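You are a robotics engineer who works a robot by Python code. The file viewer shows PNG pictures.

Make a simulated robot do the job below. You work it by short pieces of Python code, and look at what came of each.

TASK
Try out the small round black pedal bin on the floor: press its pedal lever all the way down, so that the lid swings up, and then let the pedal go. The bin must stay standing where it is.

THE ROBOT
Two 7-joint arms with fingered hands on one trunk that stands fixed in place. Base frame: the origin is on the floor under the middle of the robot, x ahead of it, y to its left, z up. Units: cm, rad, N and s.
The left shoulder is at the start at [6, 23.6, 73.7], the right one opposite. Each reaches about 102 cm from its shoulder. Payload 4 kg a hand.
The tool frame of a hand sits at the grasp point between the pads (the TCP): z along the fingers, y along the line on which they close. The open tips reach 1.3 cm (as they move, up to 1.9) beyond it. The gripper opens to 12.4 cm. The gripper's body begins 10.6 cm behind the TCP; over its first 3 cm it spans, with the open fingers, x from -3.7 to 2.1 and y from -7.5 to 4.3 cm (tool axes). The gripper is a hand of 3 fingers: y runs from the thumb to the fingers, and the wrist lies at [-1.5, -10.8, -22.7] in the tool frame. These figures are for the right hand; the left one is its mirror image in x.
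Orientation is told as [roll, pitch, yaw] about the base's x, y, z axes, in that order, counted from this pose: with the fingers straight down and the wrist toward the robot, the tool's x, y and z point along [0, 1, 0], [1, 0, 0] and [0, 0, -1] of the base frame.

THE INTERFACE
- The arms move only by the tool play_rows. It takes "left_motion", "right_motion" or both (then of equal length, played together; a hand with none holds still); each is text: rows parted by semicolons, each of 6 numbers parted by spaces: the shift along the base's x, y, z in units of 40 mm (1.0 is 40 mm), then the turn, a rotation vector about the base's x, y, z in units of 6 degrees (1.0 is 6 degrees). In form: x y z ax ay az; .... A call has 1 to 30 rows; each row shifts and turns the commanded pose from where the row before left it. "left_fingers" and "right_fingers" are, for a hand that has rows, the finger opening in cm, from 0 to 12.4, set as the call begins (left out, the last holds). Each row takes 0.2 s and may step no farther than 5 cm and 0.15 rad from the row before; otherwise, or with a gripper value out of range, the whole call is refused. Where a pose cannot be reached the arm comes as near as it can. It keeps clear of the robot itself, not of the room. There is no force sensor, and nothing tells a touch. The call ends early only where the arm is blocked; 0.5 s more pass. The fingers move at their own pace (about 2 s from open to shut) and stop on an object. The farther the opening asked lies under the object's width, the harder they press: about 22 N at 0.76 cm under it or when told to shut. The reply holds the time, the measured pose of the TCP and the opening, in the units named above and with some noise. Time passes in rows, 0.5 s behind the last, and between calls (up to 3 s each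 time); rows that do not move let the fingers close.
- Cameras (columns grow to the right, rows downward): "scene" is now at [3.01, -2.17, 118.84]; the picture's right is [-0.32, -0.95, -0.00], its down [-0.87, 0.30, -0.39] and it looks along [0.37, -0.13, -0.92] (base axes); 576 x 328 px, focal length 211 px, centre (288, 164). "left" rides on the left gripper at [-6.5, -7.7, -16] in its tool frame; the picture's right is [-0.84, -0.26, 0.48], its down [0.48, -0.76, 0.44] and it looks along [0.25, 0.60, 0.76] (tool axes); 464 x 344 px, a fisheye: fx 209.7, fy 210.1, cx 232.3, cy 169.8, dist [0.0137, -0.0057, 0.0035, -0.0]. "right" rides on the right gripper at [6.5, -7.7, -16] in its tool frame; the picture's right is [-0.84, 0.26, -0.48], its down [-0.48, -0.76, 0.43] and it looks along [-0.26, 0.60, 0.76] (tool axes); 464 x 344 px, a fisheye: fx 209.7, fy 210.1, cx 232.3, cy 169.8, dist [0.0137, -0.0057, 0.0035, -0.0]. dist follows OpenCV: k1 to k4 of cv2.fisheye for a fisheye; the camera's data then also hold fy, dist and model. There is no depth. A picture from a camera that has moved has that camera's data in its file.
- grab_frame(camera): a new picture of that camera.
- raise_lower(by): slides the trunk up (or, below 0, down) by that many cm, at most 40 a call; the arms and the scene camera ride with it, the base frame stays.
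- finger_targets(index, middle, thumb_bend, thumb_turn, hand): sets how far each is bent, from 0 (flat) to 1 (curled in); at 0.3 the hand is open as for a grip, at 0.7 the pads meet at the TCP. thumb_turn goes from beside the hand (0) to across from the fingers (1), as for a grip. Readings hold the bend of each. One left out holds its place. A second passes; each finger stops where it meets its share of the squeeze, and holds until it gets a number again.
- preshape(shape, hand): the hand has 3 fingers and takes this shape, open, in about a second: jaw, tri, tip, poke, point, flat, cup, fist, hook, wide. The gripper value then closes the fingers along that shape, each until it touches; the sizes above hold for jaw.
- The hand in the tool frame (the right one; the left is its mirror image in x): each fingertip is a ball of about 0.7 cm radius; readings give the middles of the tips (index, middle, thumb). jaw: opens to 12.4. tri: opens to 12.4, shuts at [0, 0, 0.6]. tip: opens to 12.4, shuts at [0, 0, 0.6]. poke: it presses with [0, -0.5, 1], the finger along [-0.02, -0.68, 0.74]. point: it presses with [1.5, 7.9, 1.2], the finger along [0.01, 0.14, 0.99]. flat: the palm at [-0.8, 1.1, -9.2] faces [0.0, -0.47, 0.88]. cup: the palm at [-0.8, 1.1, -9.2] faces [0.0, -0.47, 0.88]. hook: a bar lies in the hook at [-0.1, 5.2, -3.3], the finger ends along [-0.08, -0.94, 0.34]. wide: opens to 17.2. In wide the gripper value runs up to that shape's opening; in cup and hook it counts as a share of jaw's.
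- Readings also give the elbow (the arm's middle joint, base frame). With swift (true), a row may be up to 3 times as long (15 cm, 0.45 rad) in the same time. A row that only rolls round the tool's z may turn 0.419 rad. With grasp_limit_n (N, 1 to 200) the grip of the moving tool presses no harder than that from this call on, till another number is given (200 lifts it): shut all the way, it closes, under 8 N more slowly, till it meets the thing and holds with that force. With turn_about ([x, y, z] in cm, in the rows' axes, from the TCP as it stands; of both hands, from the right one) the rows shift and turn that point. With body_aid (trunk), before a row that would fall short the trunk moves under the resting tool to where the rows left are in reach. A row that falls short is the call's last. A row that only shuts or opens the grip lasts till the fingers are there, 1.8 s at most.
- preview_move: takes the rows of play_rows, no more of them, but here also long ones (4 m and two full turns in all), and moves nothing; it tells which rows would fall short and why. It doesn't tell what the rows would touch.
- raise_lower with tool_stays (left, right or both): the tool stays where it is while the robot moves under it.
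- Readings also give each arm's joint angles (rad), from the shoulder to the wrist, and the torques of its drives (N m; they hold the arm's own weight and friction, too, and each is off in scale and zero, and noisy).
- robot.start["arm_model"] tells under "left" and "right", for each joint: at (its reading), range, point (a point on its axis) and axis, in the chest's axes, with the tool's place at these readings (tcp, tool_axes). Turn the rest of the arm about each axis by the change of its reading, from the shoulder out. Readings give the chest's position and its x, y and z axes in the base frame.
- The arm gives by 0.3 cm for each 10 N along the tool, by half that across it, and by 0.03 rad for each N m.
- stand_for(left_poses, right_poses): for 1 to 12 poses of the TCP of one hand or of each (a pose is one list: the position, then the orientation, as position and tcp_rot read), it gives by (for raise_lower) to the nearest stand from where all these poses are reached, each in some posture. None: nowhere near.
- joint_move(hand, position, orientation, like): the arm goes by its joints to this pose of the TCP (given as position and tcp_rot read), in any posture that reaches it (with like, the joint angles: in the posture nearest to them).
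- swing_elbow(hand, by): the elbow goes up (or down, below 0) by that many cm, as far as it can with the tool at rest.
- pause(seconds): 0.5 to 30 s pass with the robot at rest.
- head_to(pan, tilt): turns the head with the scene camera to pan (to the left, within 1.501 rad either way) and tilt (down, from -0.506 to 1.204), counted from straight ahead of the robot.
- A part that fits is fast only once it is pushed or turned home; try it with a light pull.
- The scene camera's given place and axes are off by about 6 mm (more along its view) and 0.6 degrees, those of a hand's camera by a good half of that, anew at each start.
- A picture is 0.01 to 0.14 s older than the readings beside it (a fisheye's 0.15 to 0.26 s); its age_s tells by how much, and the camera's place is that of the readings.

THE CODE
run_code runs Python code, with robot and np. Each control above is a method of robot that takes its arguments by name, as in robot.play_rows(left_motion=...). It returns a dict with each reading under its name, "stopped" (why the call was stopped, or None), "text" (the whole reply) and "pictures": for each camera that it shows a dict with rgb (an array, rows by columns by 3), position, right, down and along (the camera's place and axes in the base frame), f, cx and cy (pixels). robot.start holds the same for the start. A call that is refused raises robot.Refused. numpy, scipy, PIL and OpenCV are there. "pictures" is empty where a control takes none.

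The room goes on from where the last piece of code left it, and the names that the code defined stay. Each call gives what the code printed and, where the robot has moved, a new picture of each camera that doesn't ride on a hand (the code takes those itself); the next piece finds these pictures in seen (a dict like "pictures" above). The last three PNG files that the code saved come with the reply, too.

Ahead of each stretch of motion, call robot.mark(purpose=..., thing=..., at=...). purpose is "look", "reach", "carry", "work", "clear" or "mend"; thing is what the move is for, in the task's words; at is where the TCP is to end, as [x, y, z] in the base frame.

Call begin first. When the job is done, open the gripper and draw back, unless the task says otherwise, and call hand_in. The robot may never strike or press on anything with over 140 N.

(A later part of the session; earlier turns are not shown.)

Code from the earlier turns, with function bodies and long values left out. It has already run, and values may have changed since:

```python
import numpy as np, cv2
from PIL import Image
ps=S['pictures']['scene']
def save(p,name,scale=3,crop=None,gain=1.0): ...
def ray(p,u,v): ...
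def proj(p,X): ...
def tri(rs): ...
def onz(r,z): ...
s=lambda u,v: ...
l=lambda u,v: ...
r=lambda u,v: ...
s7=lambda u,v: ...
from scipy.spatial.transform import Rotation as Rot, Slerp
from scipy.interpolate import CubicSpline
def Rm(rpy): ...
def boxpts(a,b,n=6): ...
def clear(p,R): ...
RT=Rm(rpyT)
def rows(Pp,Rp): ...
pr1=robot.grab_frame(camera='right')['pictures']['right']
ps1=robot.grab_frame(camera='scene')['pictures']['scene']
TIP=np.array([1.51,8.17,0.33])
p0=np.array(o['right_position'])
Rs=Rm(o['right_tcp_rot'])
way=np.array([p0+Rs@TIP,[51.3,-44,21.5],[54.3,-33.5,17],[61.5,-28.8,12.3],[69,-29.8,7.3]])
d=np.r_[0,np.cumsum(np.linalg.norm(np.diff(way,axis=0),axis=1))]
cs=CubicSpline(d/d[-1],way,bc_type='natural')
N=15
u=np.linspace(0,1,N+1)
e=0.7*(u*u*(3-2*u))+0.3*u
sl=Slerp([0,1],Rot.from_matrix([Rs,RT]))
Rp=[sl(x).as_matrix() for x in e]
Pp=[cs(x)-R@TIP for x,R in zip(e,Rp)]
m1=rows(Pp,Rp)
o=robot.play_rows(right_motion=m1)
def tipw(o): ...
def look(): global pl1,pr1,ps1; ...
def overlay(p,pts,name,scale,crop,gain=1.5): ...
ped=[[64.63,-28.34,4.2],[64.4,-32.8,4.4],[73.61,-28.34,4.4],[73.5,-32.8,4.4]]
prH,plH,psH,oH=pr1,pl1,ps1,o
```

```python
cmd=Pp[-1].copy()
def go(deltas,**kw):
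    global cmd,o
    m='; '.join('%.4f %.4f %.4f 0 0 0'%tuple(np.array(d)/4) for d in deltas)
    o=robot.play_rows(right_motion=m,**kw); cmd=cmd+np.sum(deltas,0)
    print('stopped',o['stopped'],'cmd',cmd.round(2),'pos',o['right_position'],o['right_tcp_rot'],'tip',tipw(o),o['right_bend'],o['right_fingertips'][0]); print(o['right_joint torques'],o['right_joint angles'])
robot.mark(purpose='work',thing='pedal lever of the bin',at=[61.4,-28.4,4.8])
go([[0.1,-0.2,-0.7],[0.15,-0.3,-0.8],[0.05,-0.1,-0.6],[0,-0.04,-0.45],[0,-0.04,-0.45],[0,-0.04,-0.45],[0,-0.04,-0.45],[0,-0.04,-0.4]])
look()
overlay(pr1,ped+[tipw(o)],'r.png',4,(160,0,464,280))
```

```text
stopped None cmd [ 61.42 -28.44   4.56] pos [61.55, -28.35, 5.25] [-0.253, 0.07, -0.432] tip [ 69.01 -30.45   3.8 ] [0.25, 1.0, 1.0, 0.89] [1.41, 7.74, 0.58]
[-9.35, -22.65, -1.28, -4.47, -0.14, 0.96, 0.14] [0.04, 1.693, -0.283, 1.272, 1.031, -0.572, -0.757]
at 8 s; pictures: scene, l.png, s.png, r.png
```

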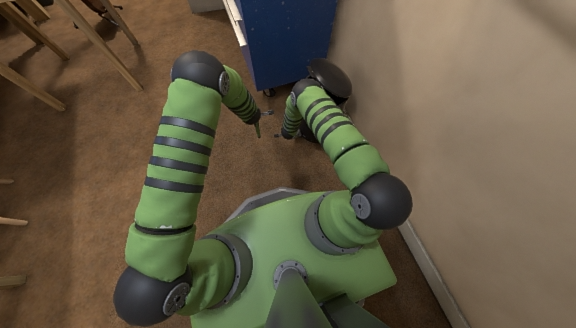

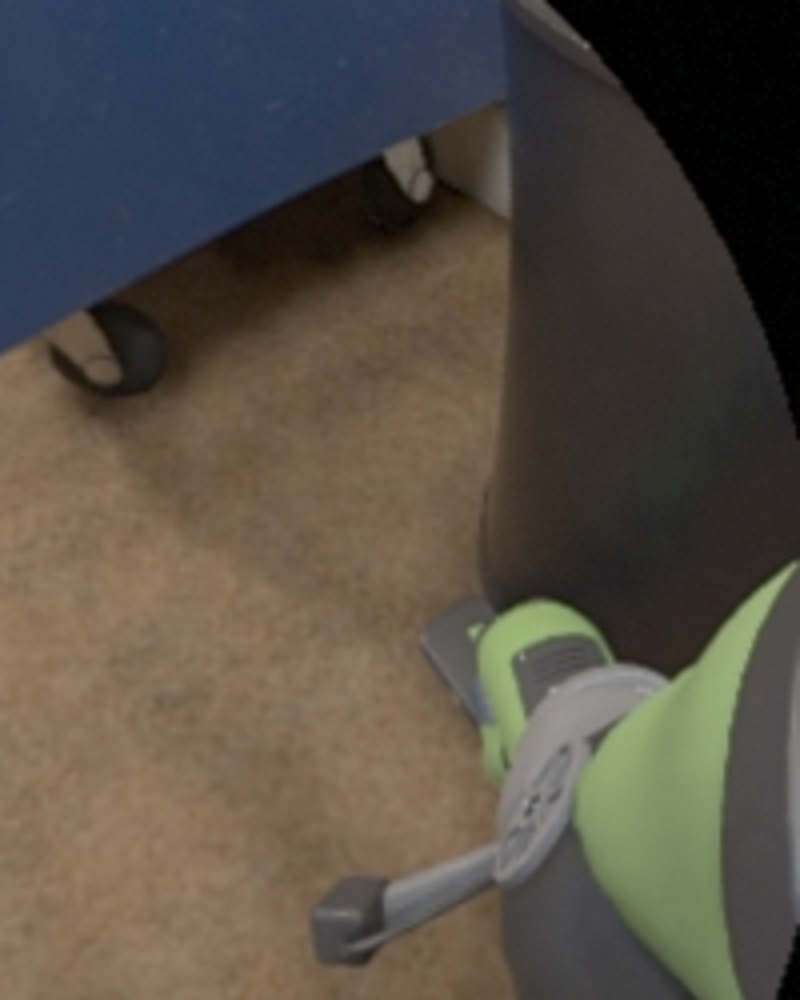

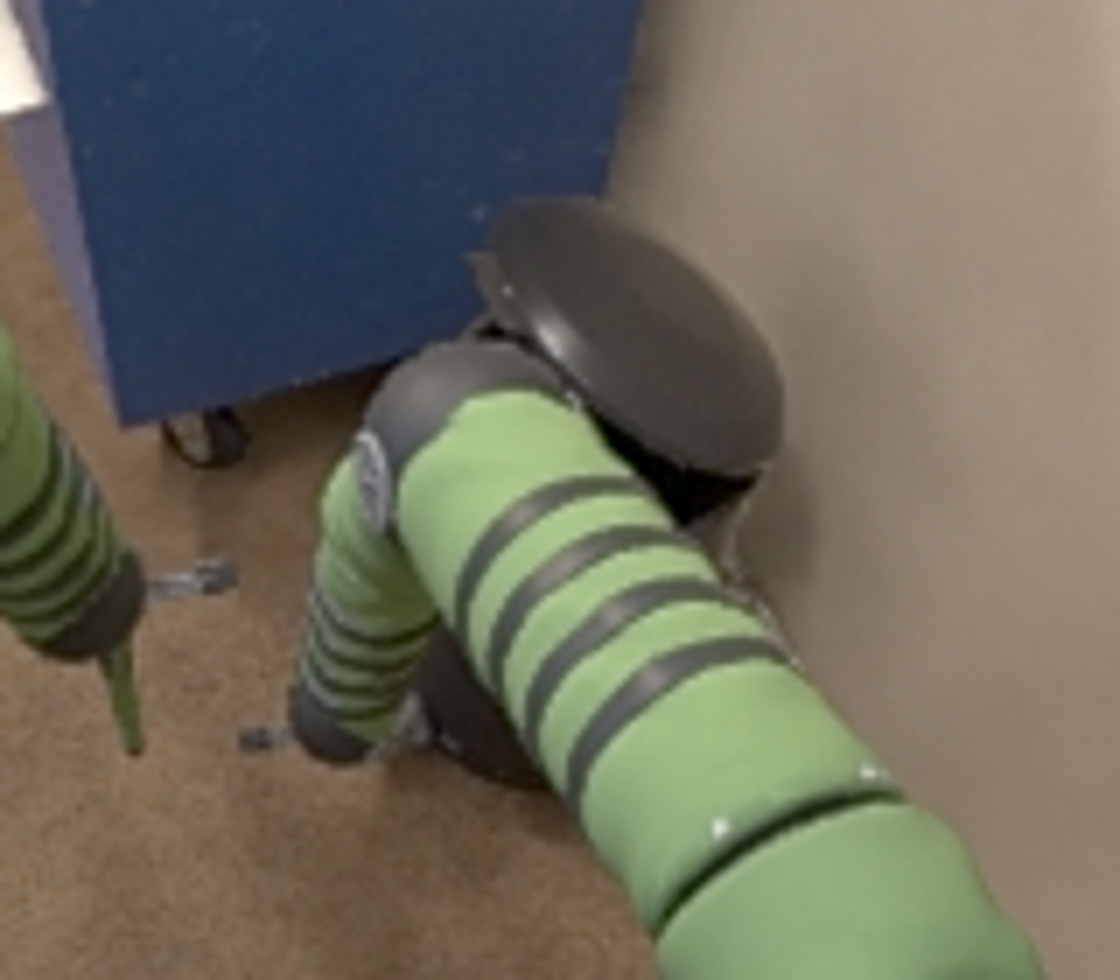

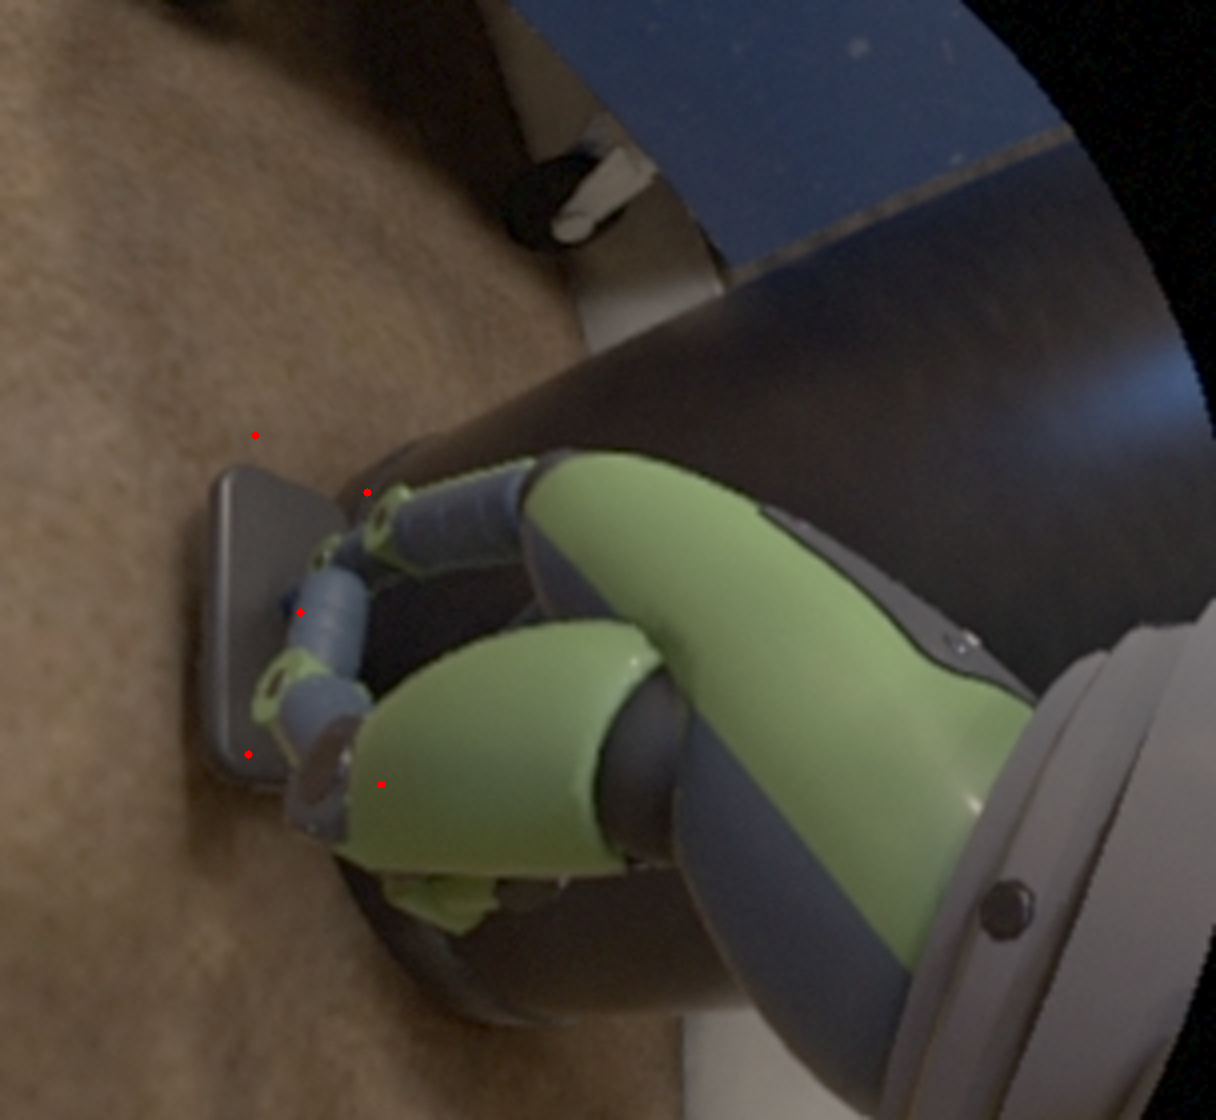

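```python
def lidang(p,u,v):
    t=ray(ps,240+400/7-.5,50+292/7-.5); T0=onz(t,35.6); H=np.array([T0[0],-57.5,35.6])
    best=min((np.linalg.norm(proj(p,H+Rot.from_euler('x',a,degrees=True).apply(T0-H))-[240+u/7-.5,30+v/7-.5]),a) for a in np.arange(0,110,.5))
    return best
print(lidang(ps1,468,255))
for z in (2.4,2.8,3.2): print(z,onz(ray(pr1,160+222/4-.5,458/4-.5),z),onz(ray(pr1,160+215/4-.5,770/4-.5),z))
print(tri([ray(pr1,160+224/4-.5,458/4-.5),ray(pl1,264+418/4-.5,637/4-.5)]))
print(tri([ray(prH,180+252/8-.5,100+148/8-.5),ray(plH,264+418/4-.5,621/4-.5)]))
```

```text
(np.float64(0.18064585197064237), np.float64(31.0))
2.4 [ 74.02 -28.67   2.4 ] [ 64.59 -28.67   2.4 ]
2.8 [ 73.69 -28.38   2.8 ] [ 64.48 -28.38   2.8 ]
3.2 [ 73.36 -28.09   3.2 ] [ 64.38 -28.09   3.2 ]
(array([ 73.41, -28.26,   3.13]), [np.float64(0.07), np.float64(0.07)])
(array([ 73.59, -28.46,   4.36]), [np.float64(0.07), np.float64(0.07)])
at 8 s; pictures: none, as the robot has not moved
```

```python
robot.mark(purpose='work',thing='pedal lever of the bin',at=[61.4,-28.5,2.6])
go([[0,-0.02,-0.4],[0,-0.02,-0.4],[0,-0.02,-0.4],[0,-0.02,-0.3],[0,-0.02,-0.3],[0,0,-0.2]])
look()
overlay(pr1,ped+[tipw(o)],'r.png',4,(160,0,464,280))
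save(ps1,'s.png',7,(240,30,400,170),1.4)
```

```text
stopped None cmd [ 61.42 -28.54   2.56] pos [61.85, -28.39, 3.52] [-0.252, 0.06, -0.432] tip [ 69.34 -30.44   2.24] [0.25, 1.0, 1.0, 0.89] [1.44, 7.72, 0.47]
[-7.99, -19.29, -0.85, -3.33, -0.07, 1.74, 0.01] [0.054, 1.742, -0.288, 1.21, 1.033, -0.569, -0.759]
at 10 s; pictures: scene, l.png, r.png, s.png
```

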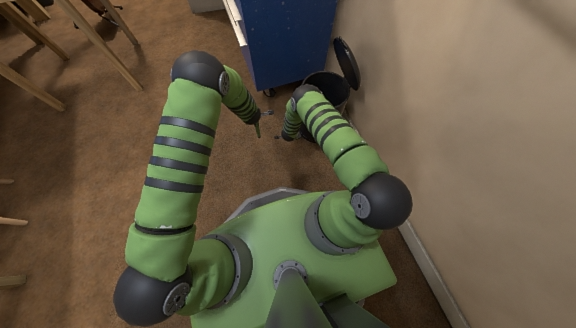

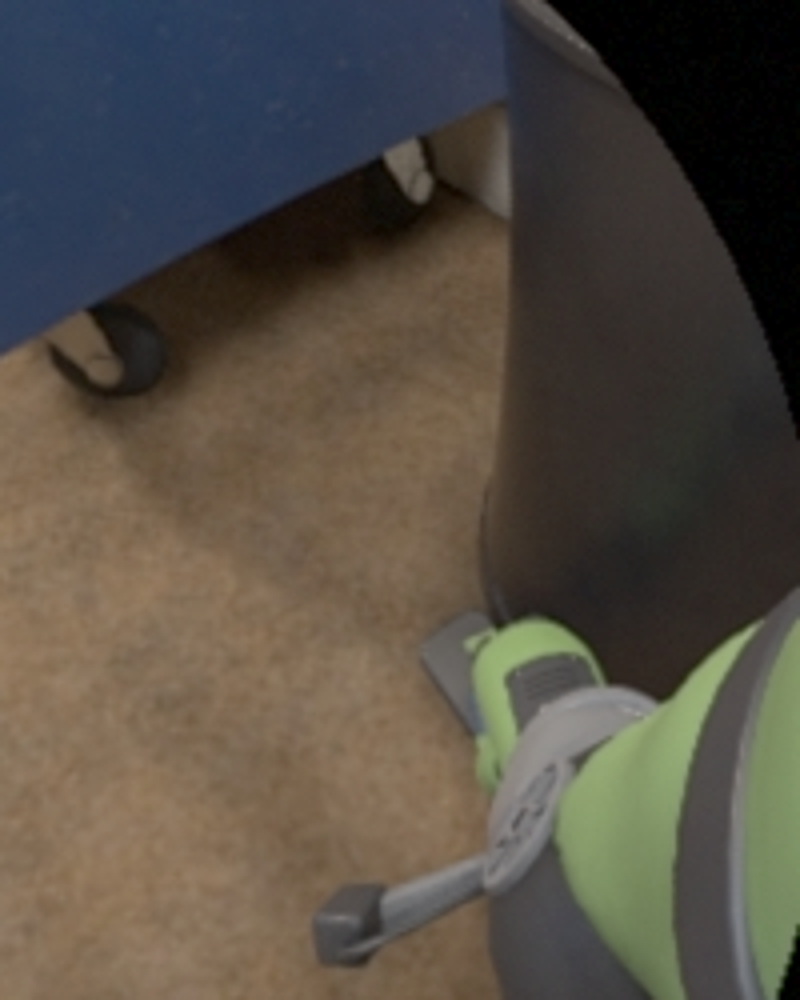

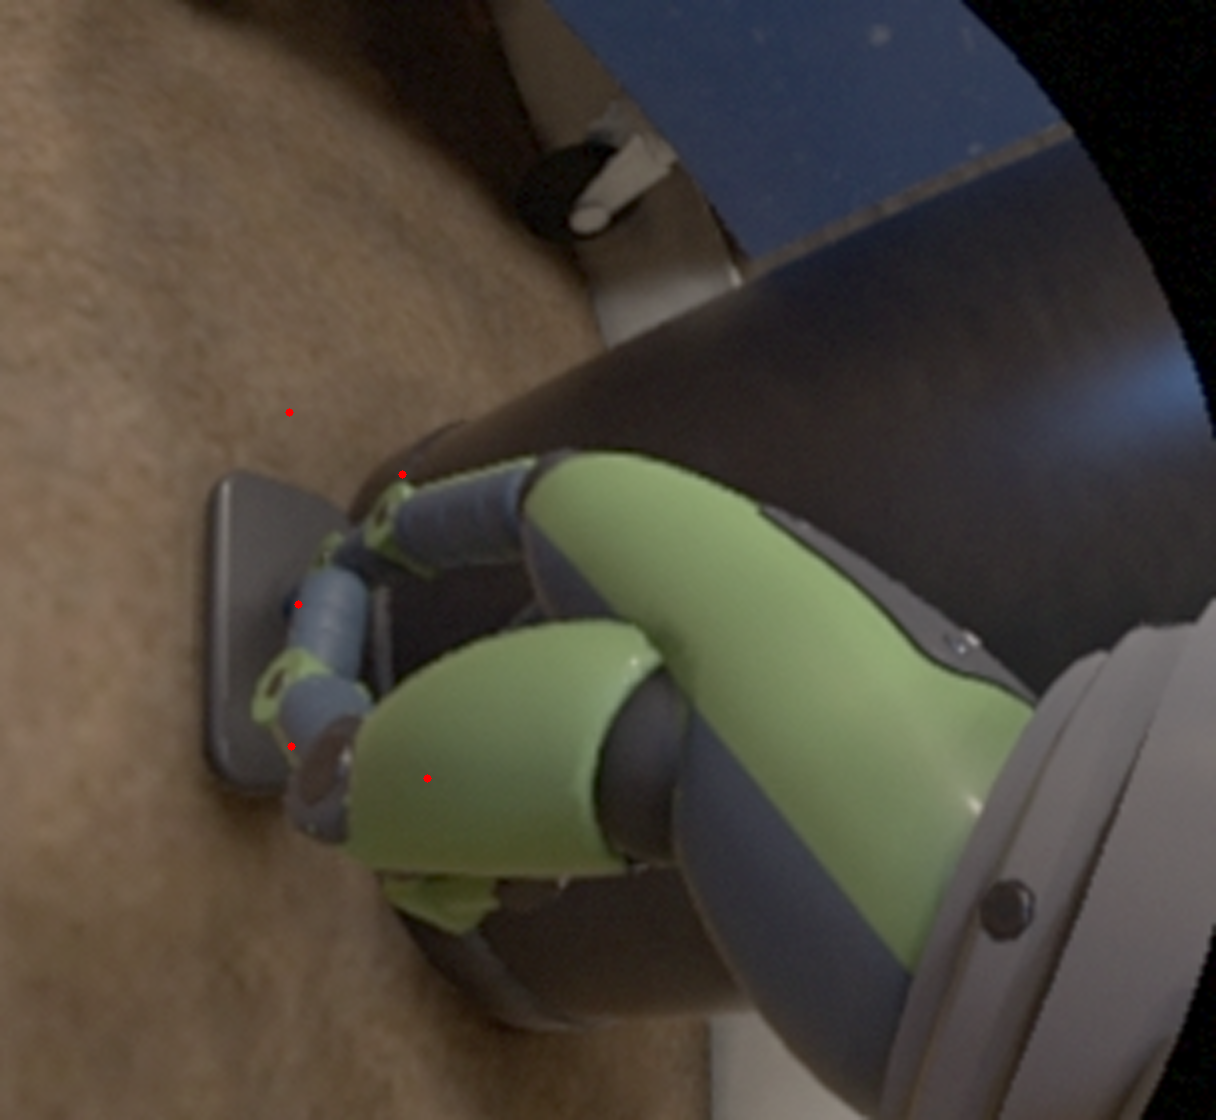

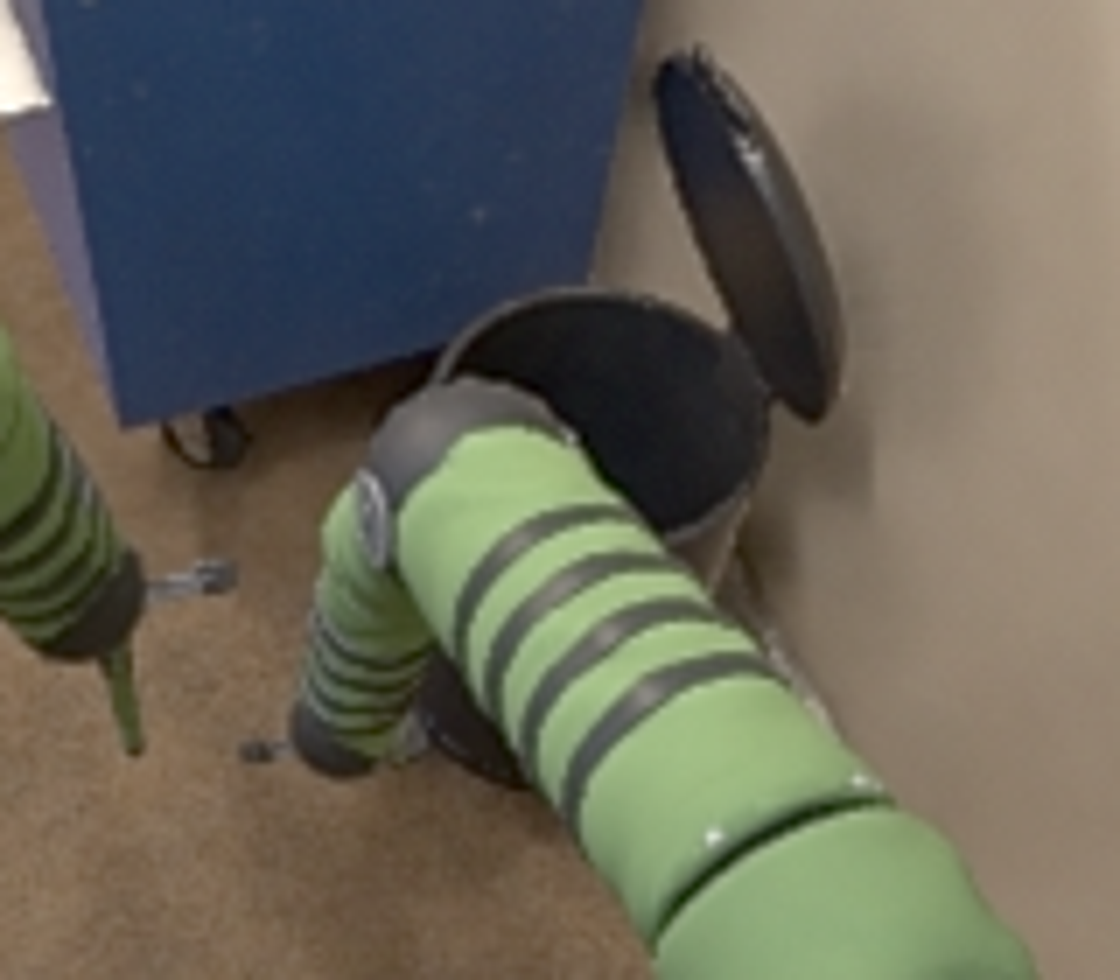

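```python
print('before',lidang(ps1,697,45))
psA,plA,prA=ps1,pl1,pr1
robot.mark(purpose='work',thing='pedal lever of the bin',at=[61.3,-28.6,1.9])
go([[-0.04,-0.02,-0.25],[-0.04,-0.02,-0.25],[-0.02,-0.01,-0.2]])
look()
overlay(pr1,ped+[tipw(o)],'r.png',4,(160,0,464,280))
save(ps1,'s.png',7,(240,30,400,170),1.4)
```

```text
before (np.float64(0.6938739800290862), np.float64(67.5))
stopped None cmd [ 61.32 -28.59   1.86] pos [62.23, -28.42, 3.22] [-0.253, 0.029, -0.408] tip [ 70.03 -30.46   2.24] [0.23, 1.0, 1.0, 0.89] [1.37, 7.99, 0.42]
[-4.1, -14.06, -1.05, -1.85, 0.1, 3.45, -0.18] [0.054, 1.758, -0.291, 1.201, 0.977, -0.592, -0.716]
at 11 s; pictures: scene, l.png, r.png, s.png
```

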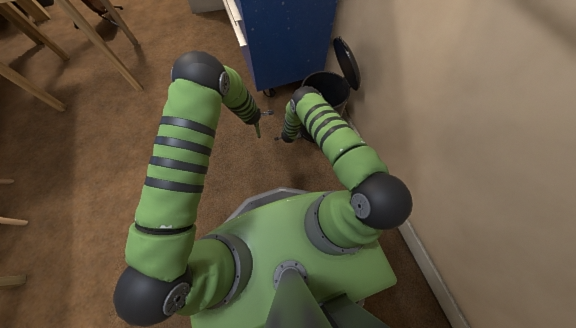

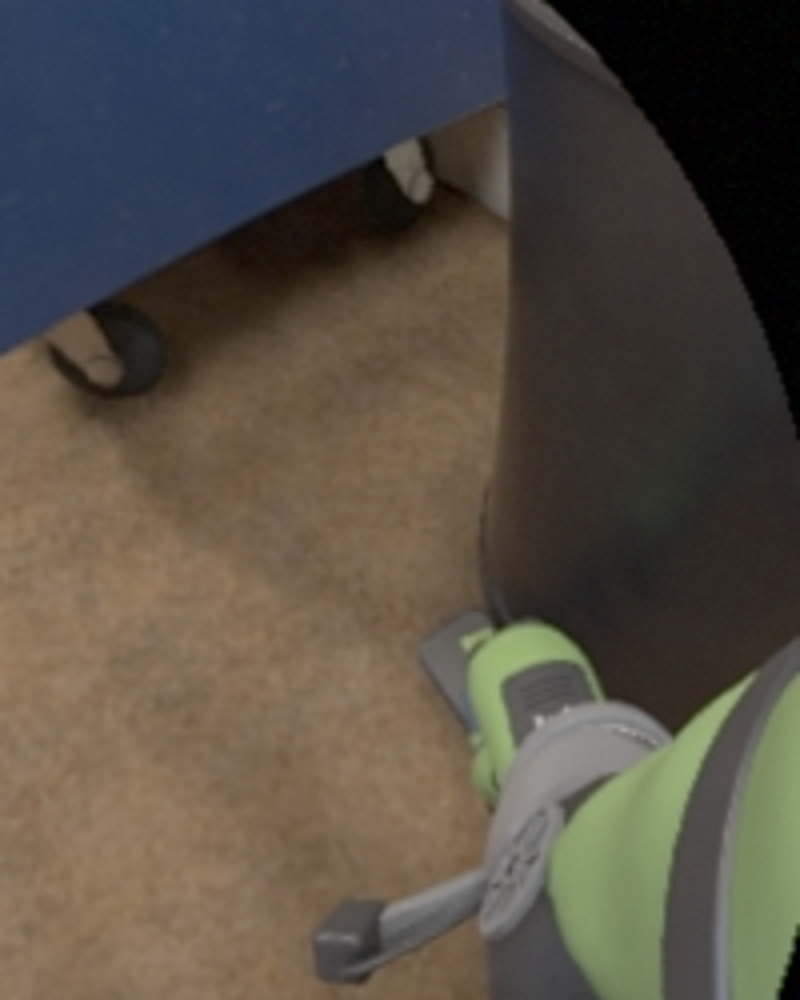

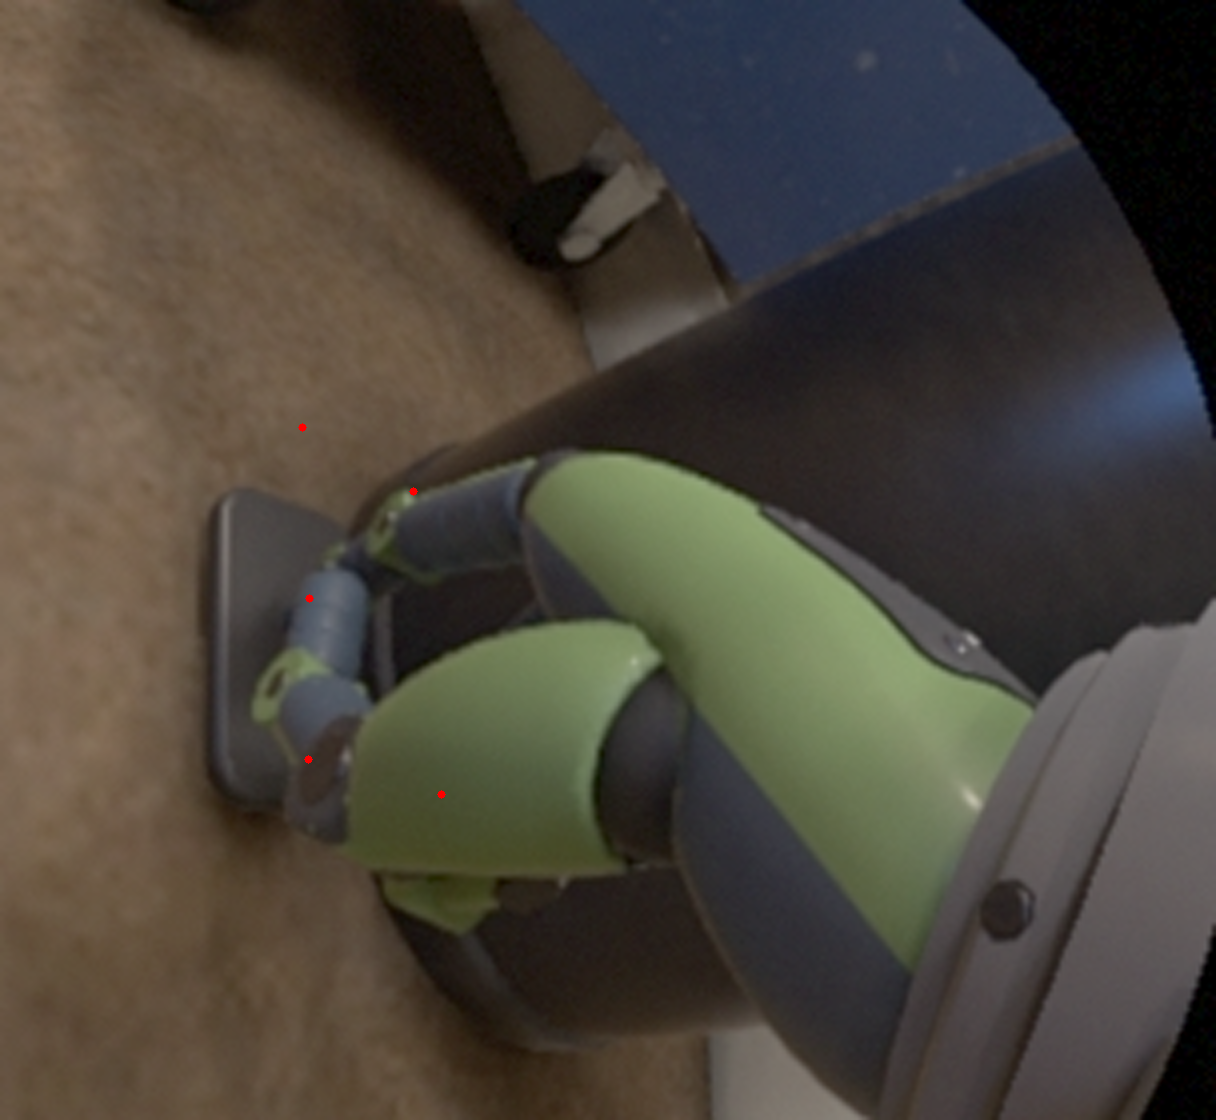

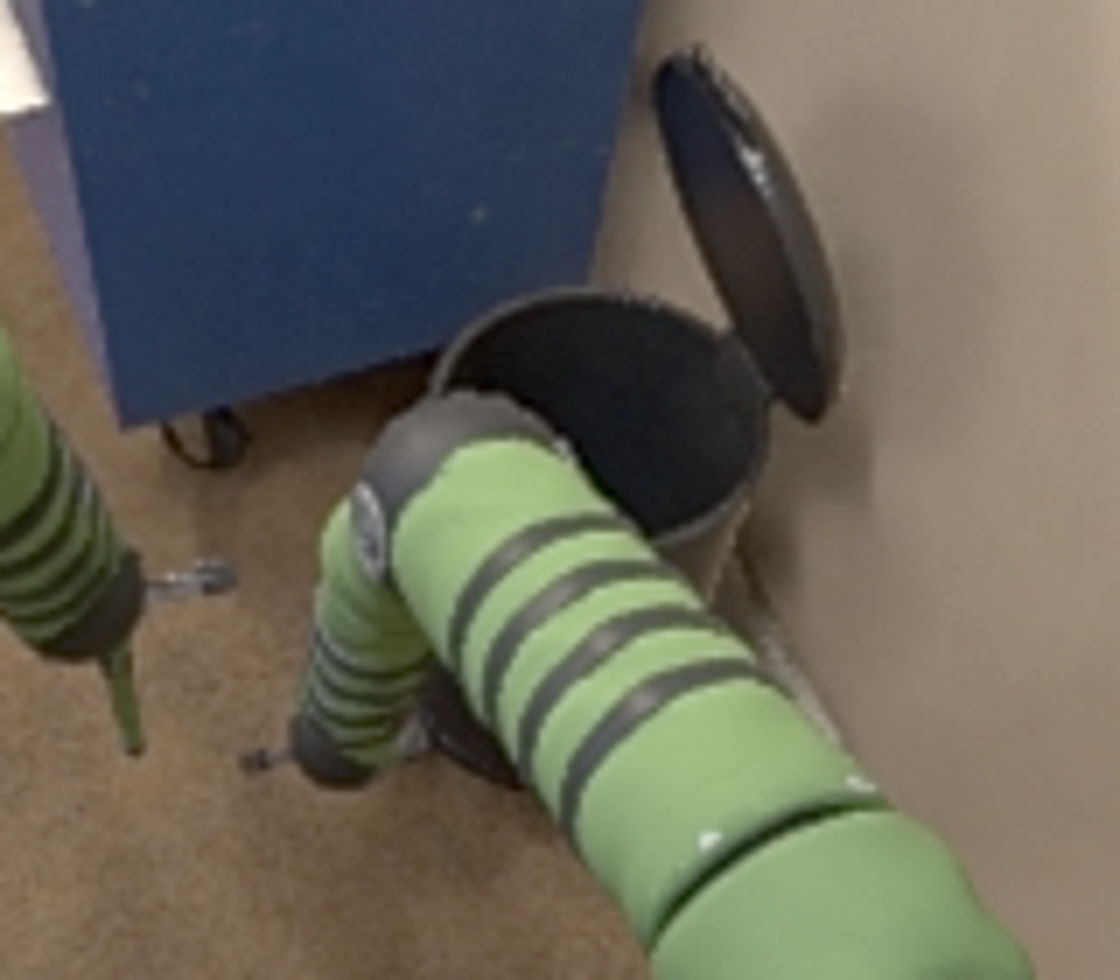

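```python
D=[[0,0.02,0.5],[0,0.03,0.7],[0,0.03,0.6],[0,0.03,0.6],[0,0.03,0.6],[0,0.03,0.6],[0,0.03,0.6],[0,0.05,0.7],[-0.2,0.2,1.1],[-0.9,0.4,1.6],[-1.9,0.4,2.0],[-2.6,0.2,2.1],[-2.6,0,1.9],[-1.9,0,1.3],[-0.9,0,0.6]]
robot.mark(purpose='clear',thing='pedal lever of the bin',at=[float(x) for x in (cmd+np.sum(D,0)).round(1)])
go(D)
o=robot.preshape(shape='jaw',hand='right'); print(o['text'])
look()
save(pl1,'l.png',2.5,None,1.4)
```

```text
stopped None cmd [ 50.32 -27.14  17.36] pos [50.32, -27.02, 17.71] [-0.261, 0.103, -0.435] tip [ 57.75 -29.01  16.11] [0.25, 1.0, 1.0, 0.89] [1.49, 7.7, 0.44]
[-10.89, -26.17, -0.88, -2.04, 0.07, -0.6, 0.22] [-0.037, 1.351, -0.215, 1.932, 0.806, -0.794, -0.471]
time_s: 15.2
left_position: [63.56, -6.14, 30.21]
left_tcp_rot: [0.002, 0.003, -0.001]
left_gripper_width: 12.38
left_shape: jaw
left_bend: [0.3, 0.3, 0.3, 0.98]
left_fingertips: [[-0.79, 6.89, 0.51], [0.86, 6.91, 0.54], [-0.02, -6.93, 0.23]]
left_joint angles: [-0.646, 1.333, -0.311, 1.646, 0.995, -0.377, -0.511]
left_joint torques: [-8.19, -23.39, -1.57, -4.2, -0.01, -0.74, 0.25]
left_elbow: [38.11, 3.98, 86.36]
right_position: [50.35, -27.03, 17.69]
right_tcp_rot: [-0.263, 0.105, -0.435]
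right_gripper_width: 11.68
right_shape: jaw
right_bend: [0.3, 0.33, 0.33, 0.98]
right_fingertips: [[0.8, 6.87, 0.45], [-0.94, 6.45, 0.45], [0.08, -6.21, 0.47]]
right_joint angles: [-0.037, 1.351, -0.216, 1.93, 0.808, -0.791, -0.475]
right_joint torques: [-10.8, -25.93, -0.44, -1.3, 0.01, -0.75, 0.28]
right_elbow: [45.61, -24.6, 78.36]
trunk travel left (down, up): [-9.5, 49.5]
chest position: [0.17, -0.11, 73.23]
chest axes: [[1.0, 0.0, -0.0026], [0.0, 1.0, 0.0008], [0.0026, -0.0008, 1.0]]
head pan, tilt: [-0.33, 1.168]
at 15 s; pictures: scene, r.png, s.png, l.png
```

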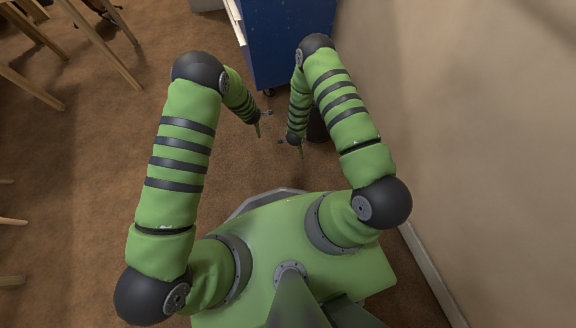

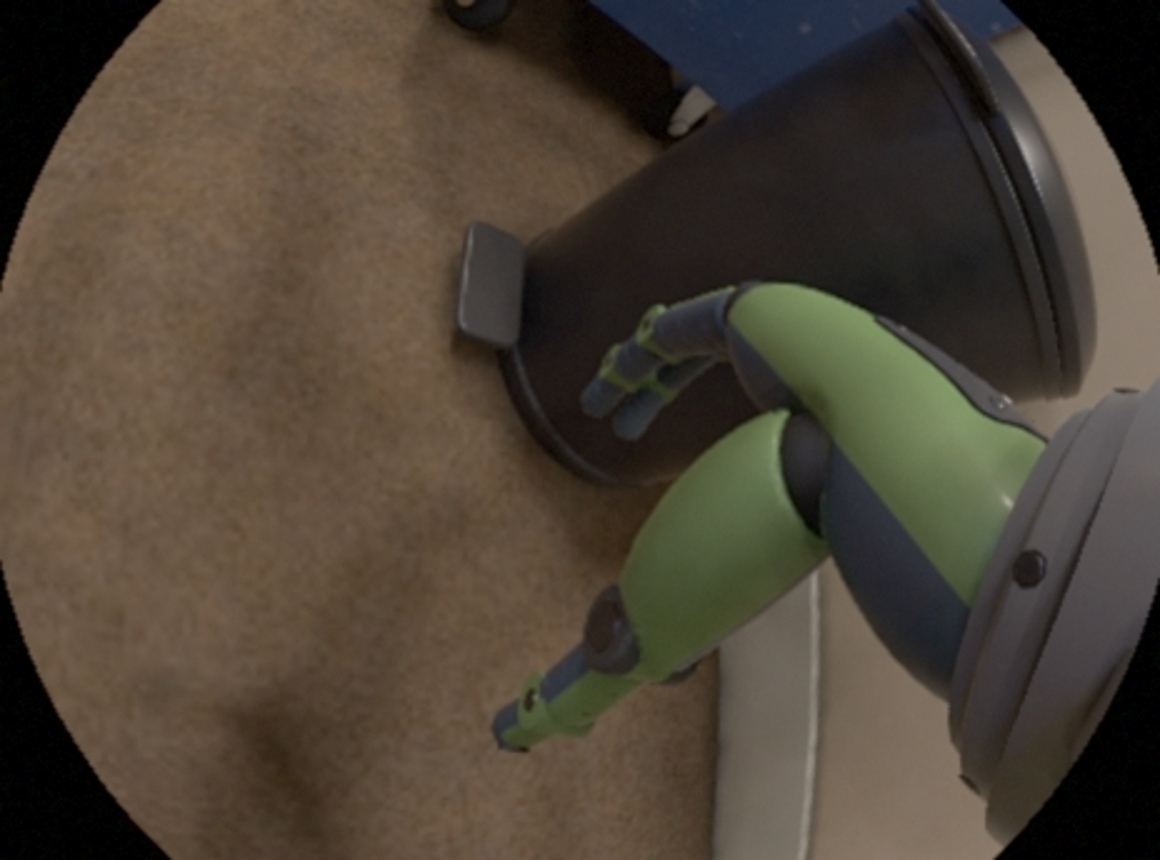

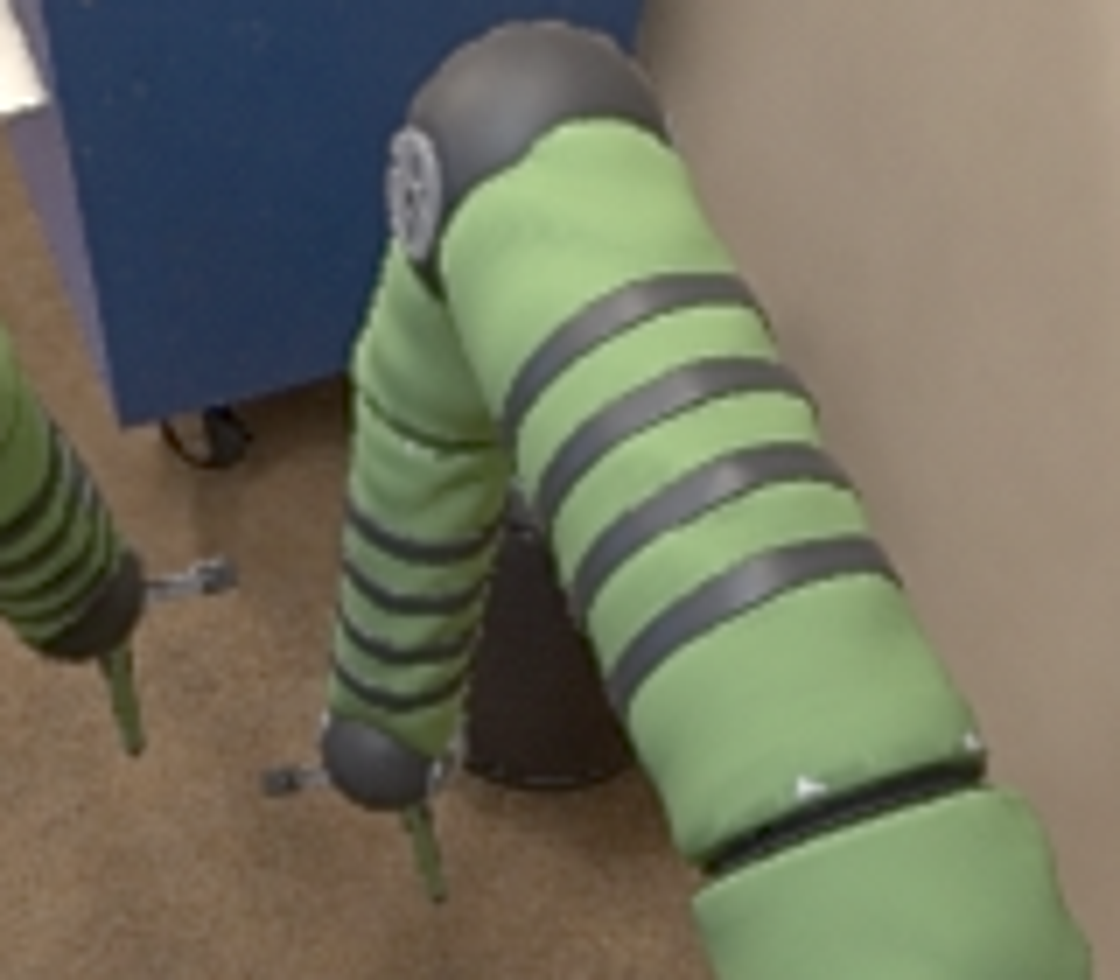

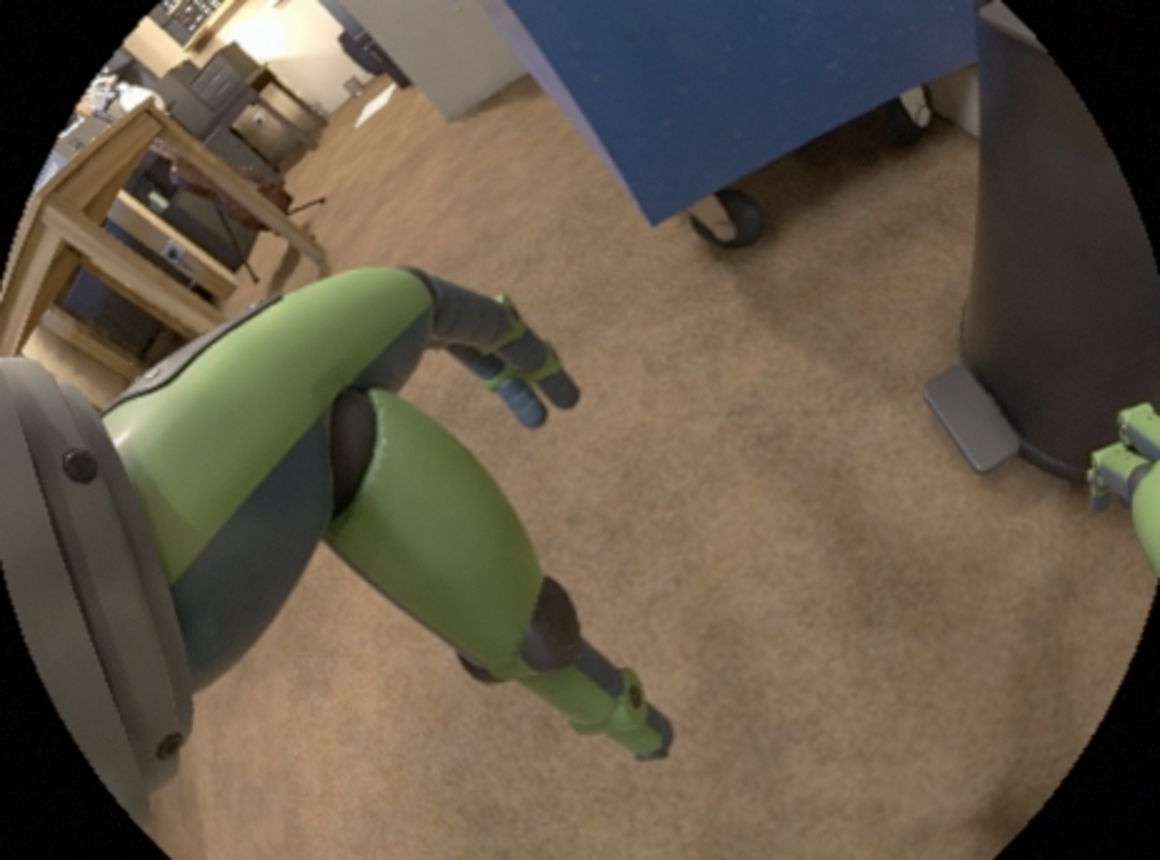

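Request:
hand_in()

```text
Handed in.
```

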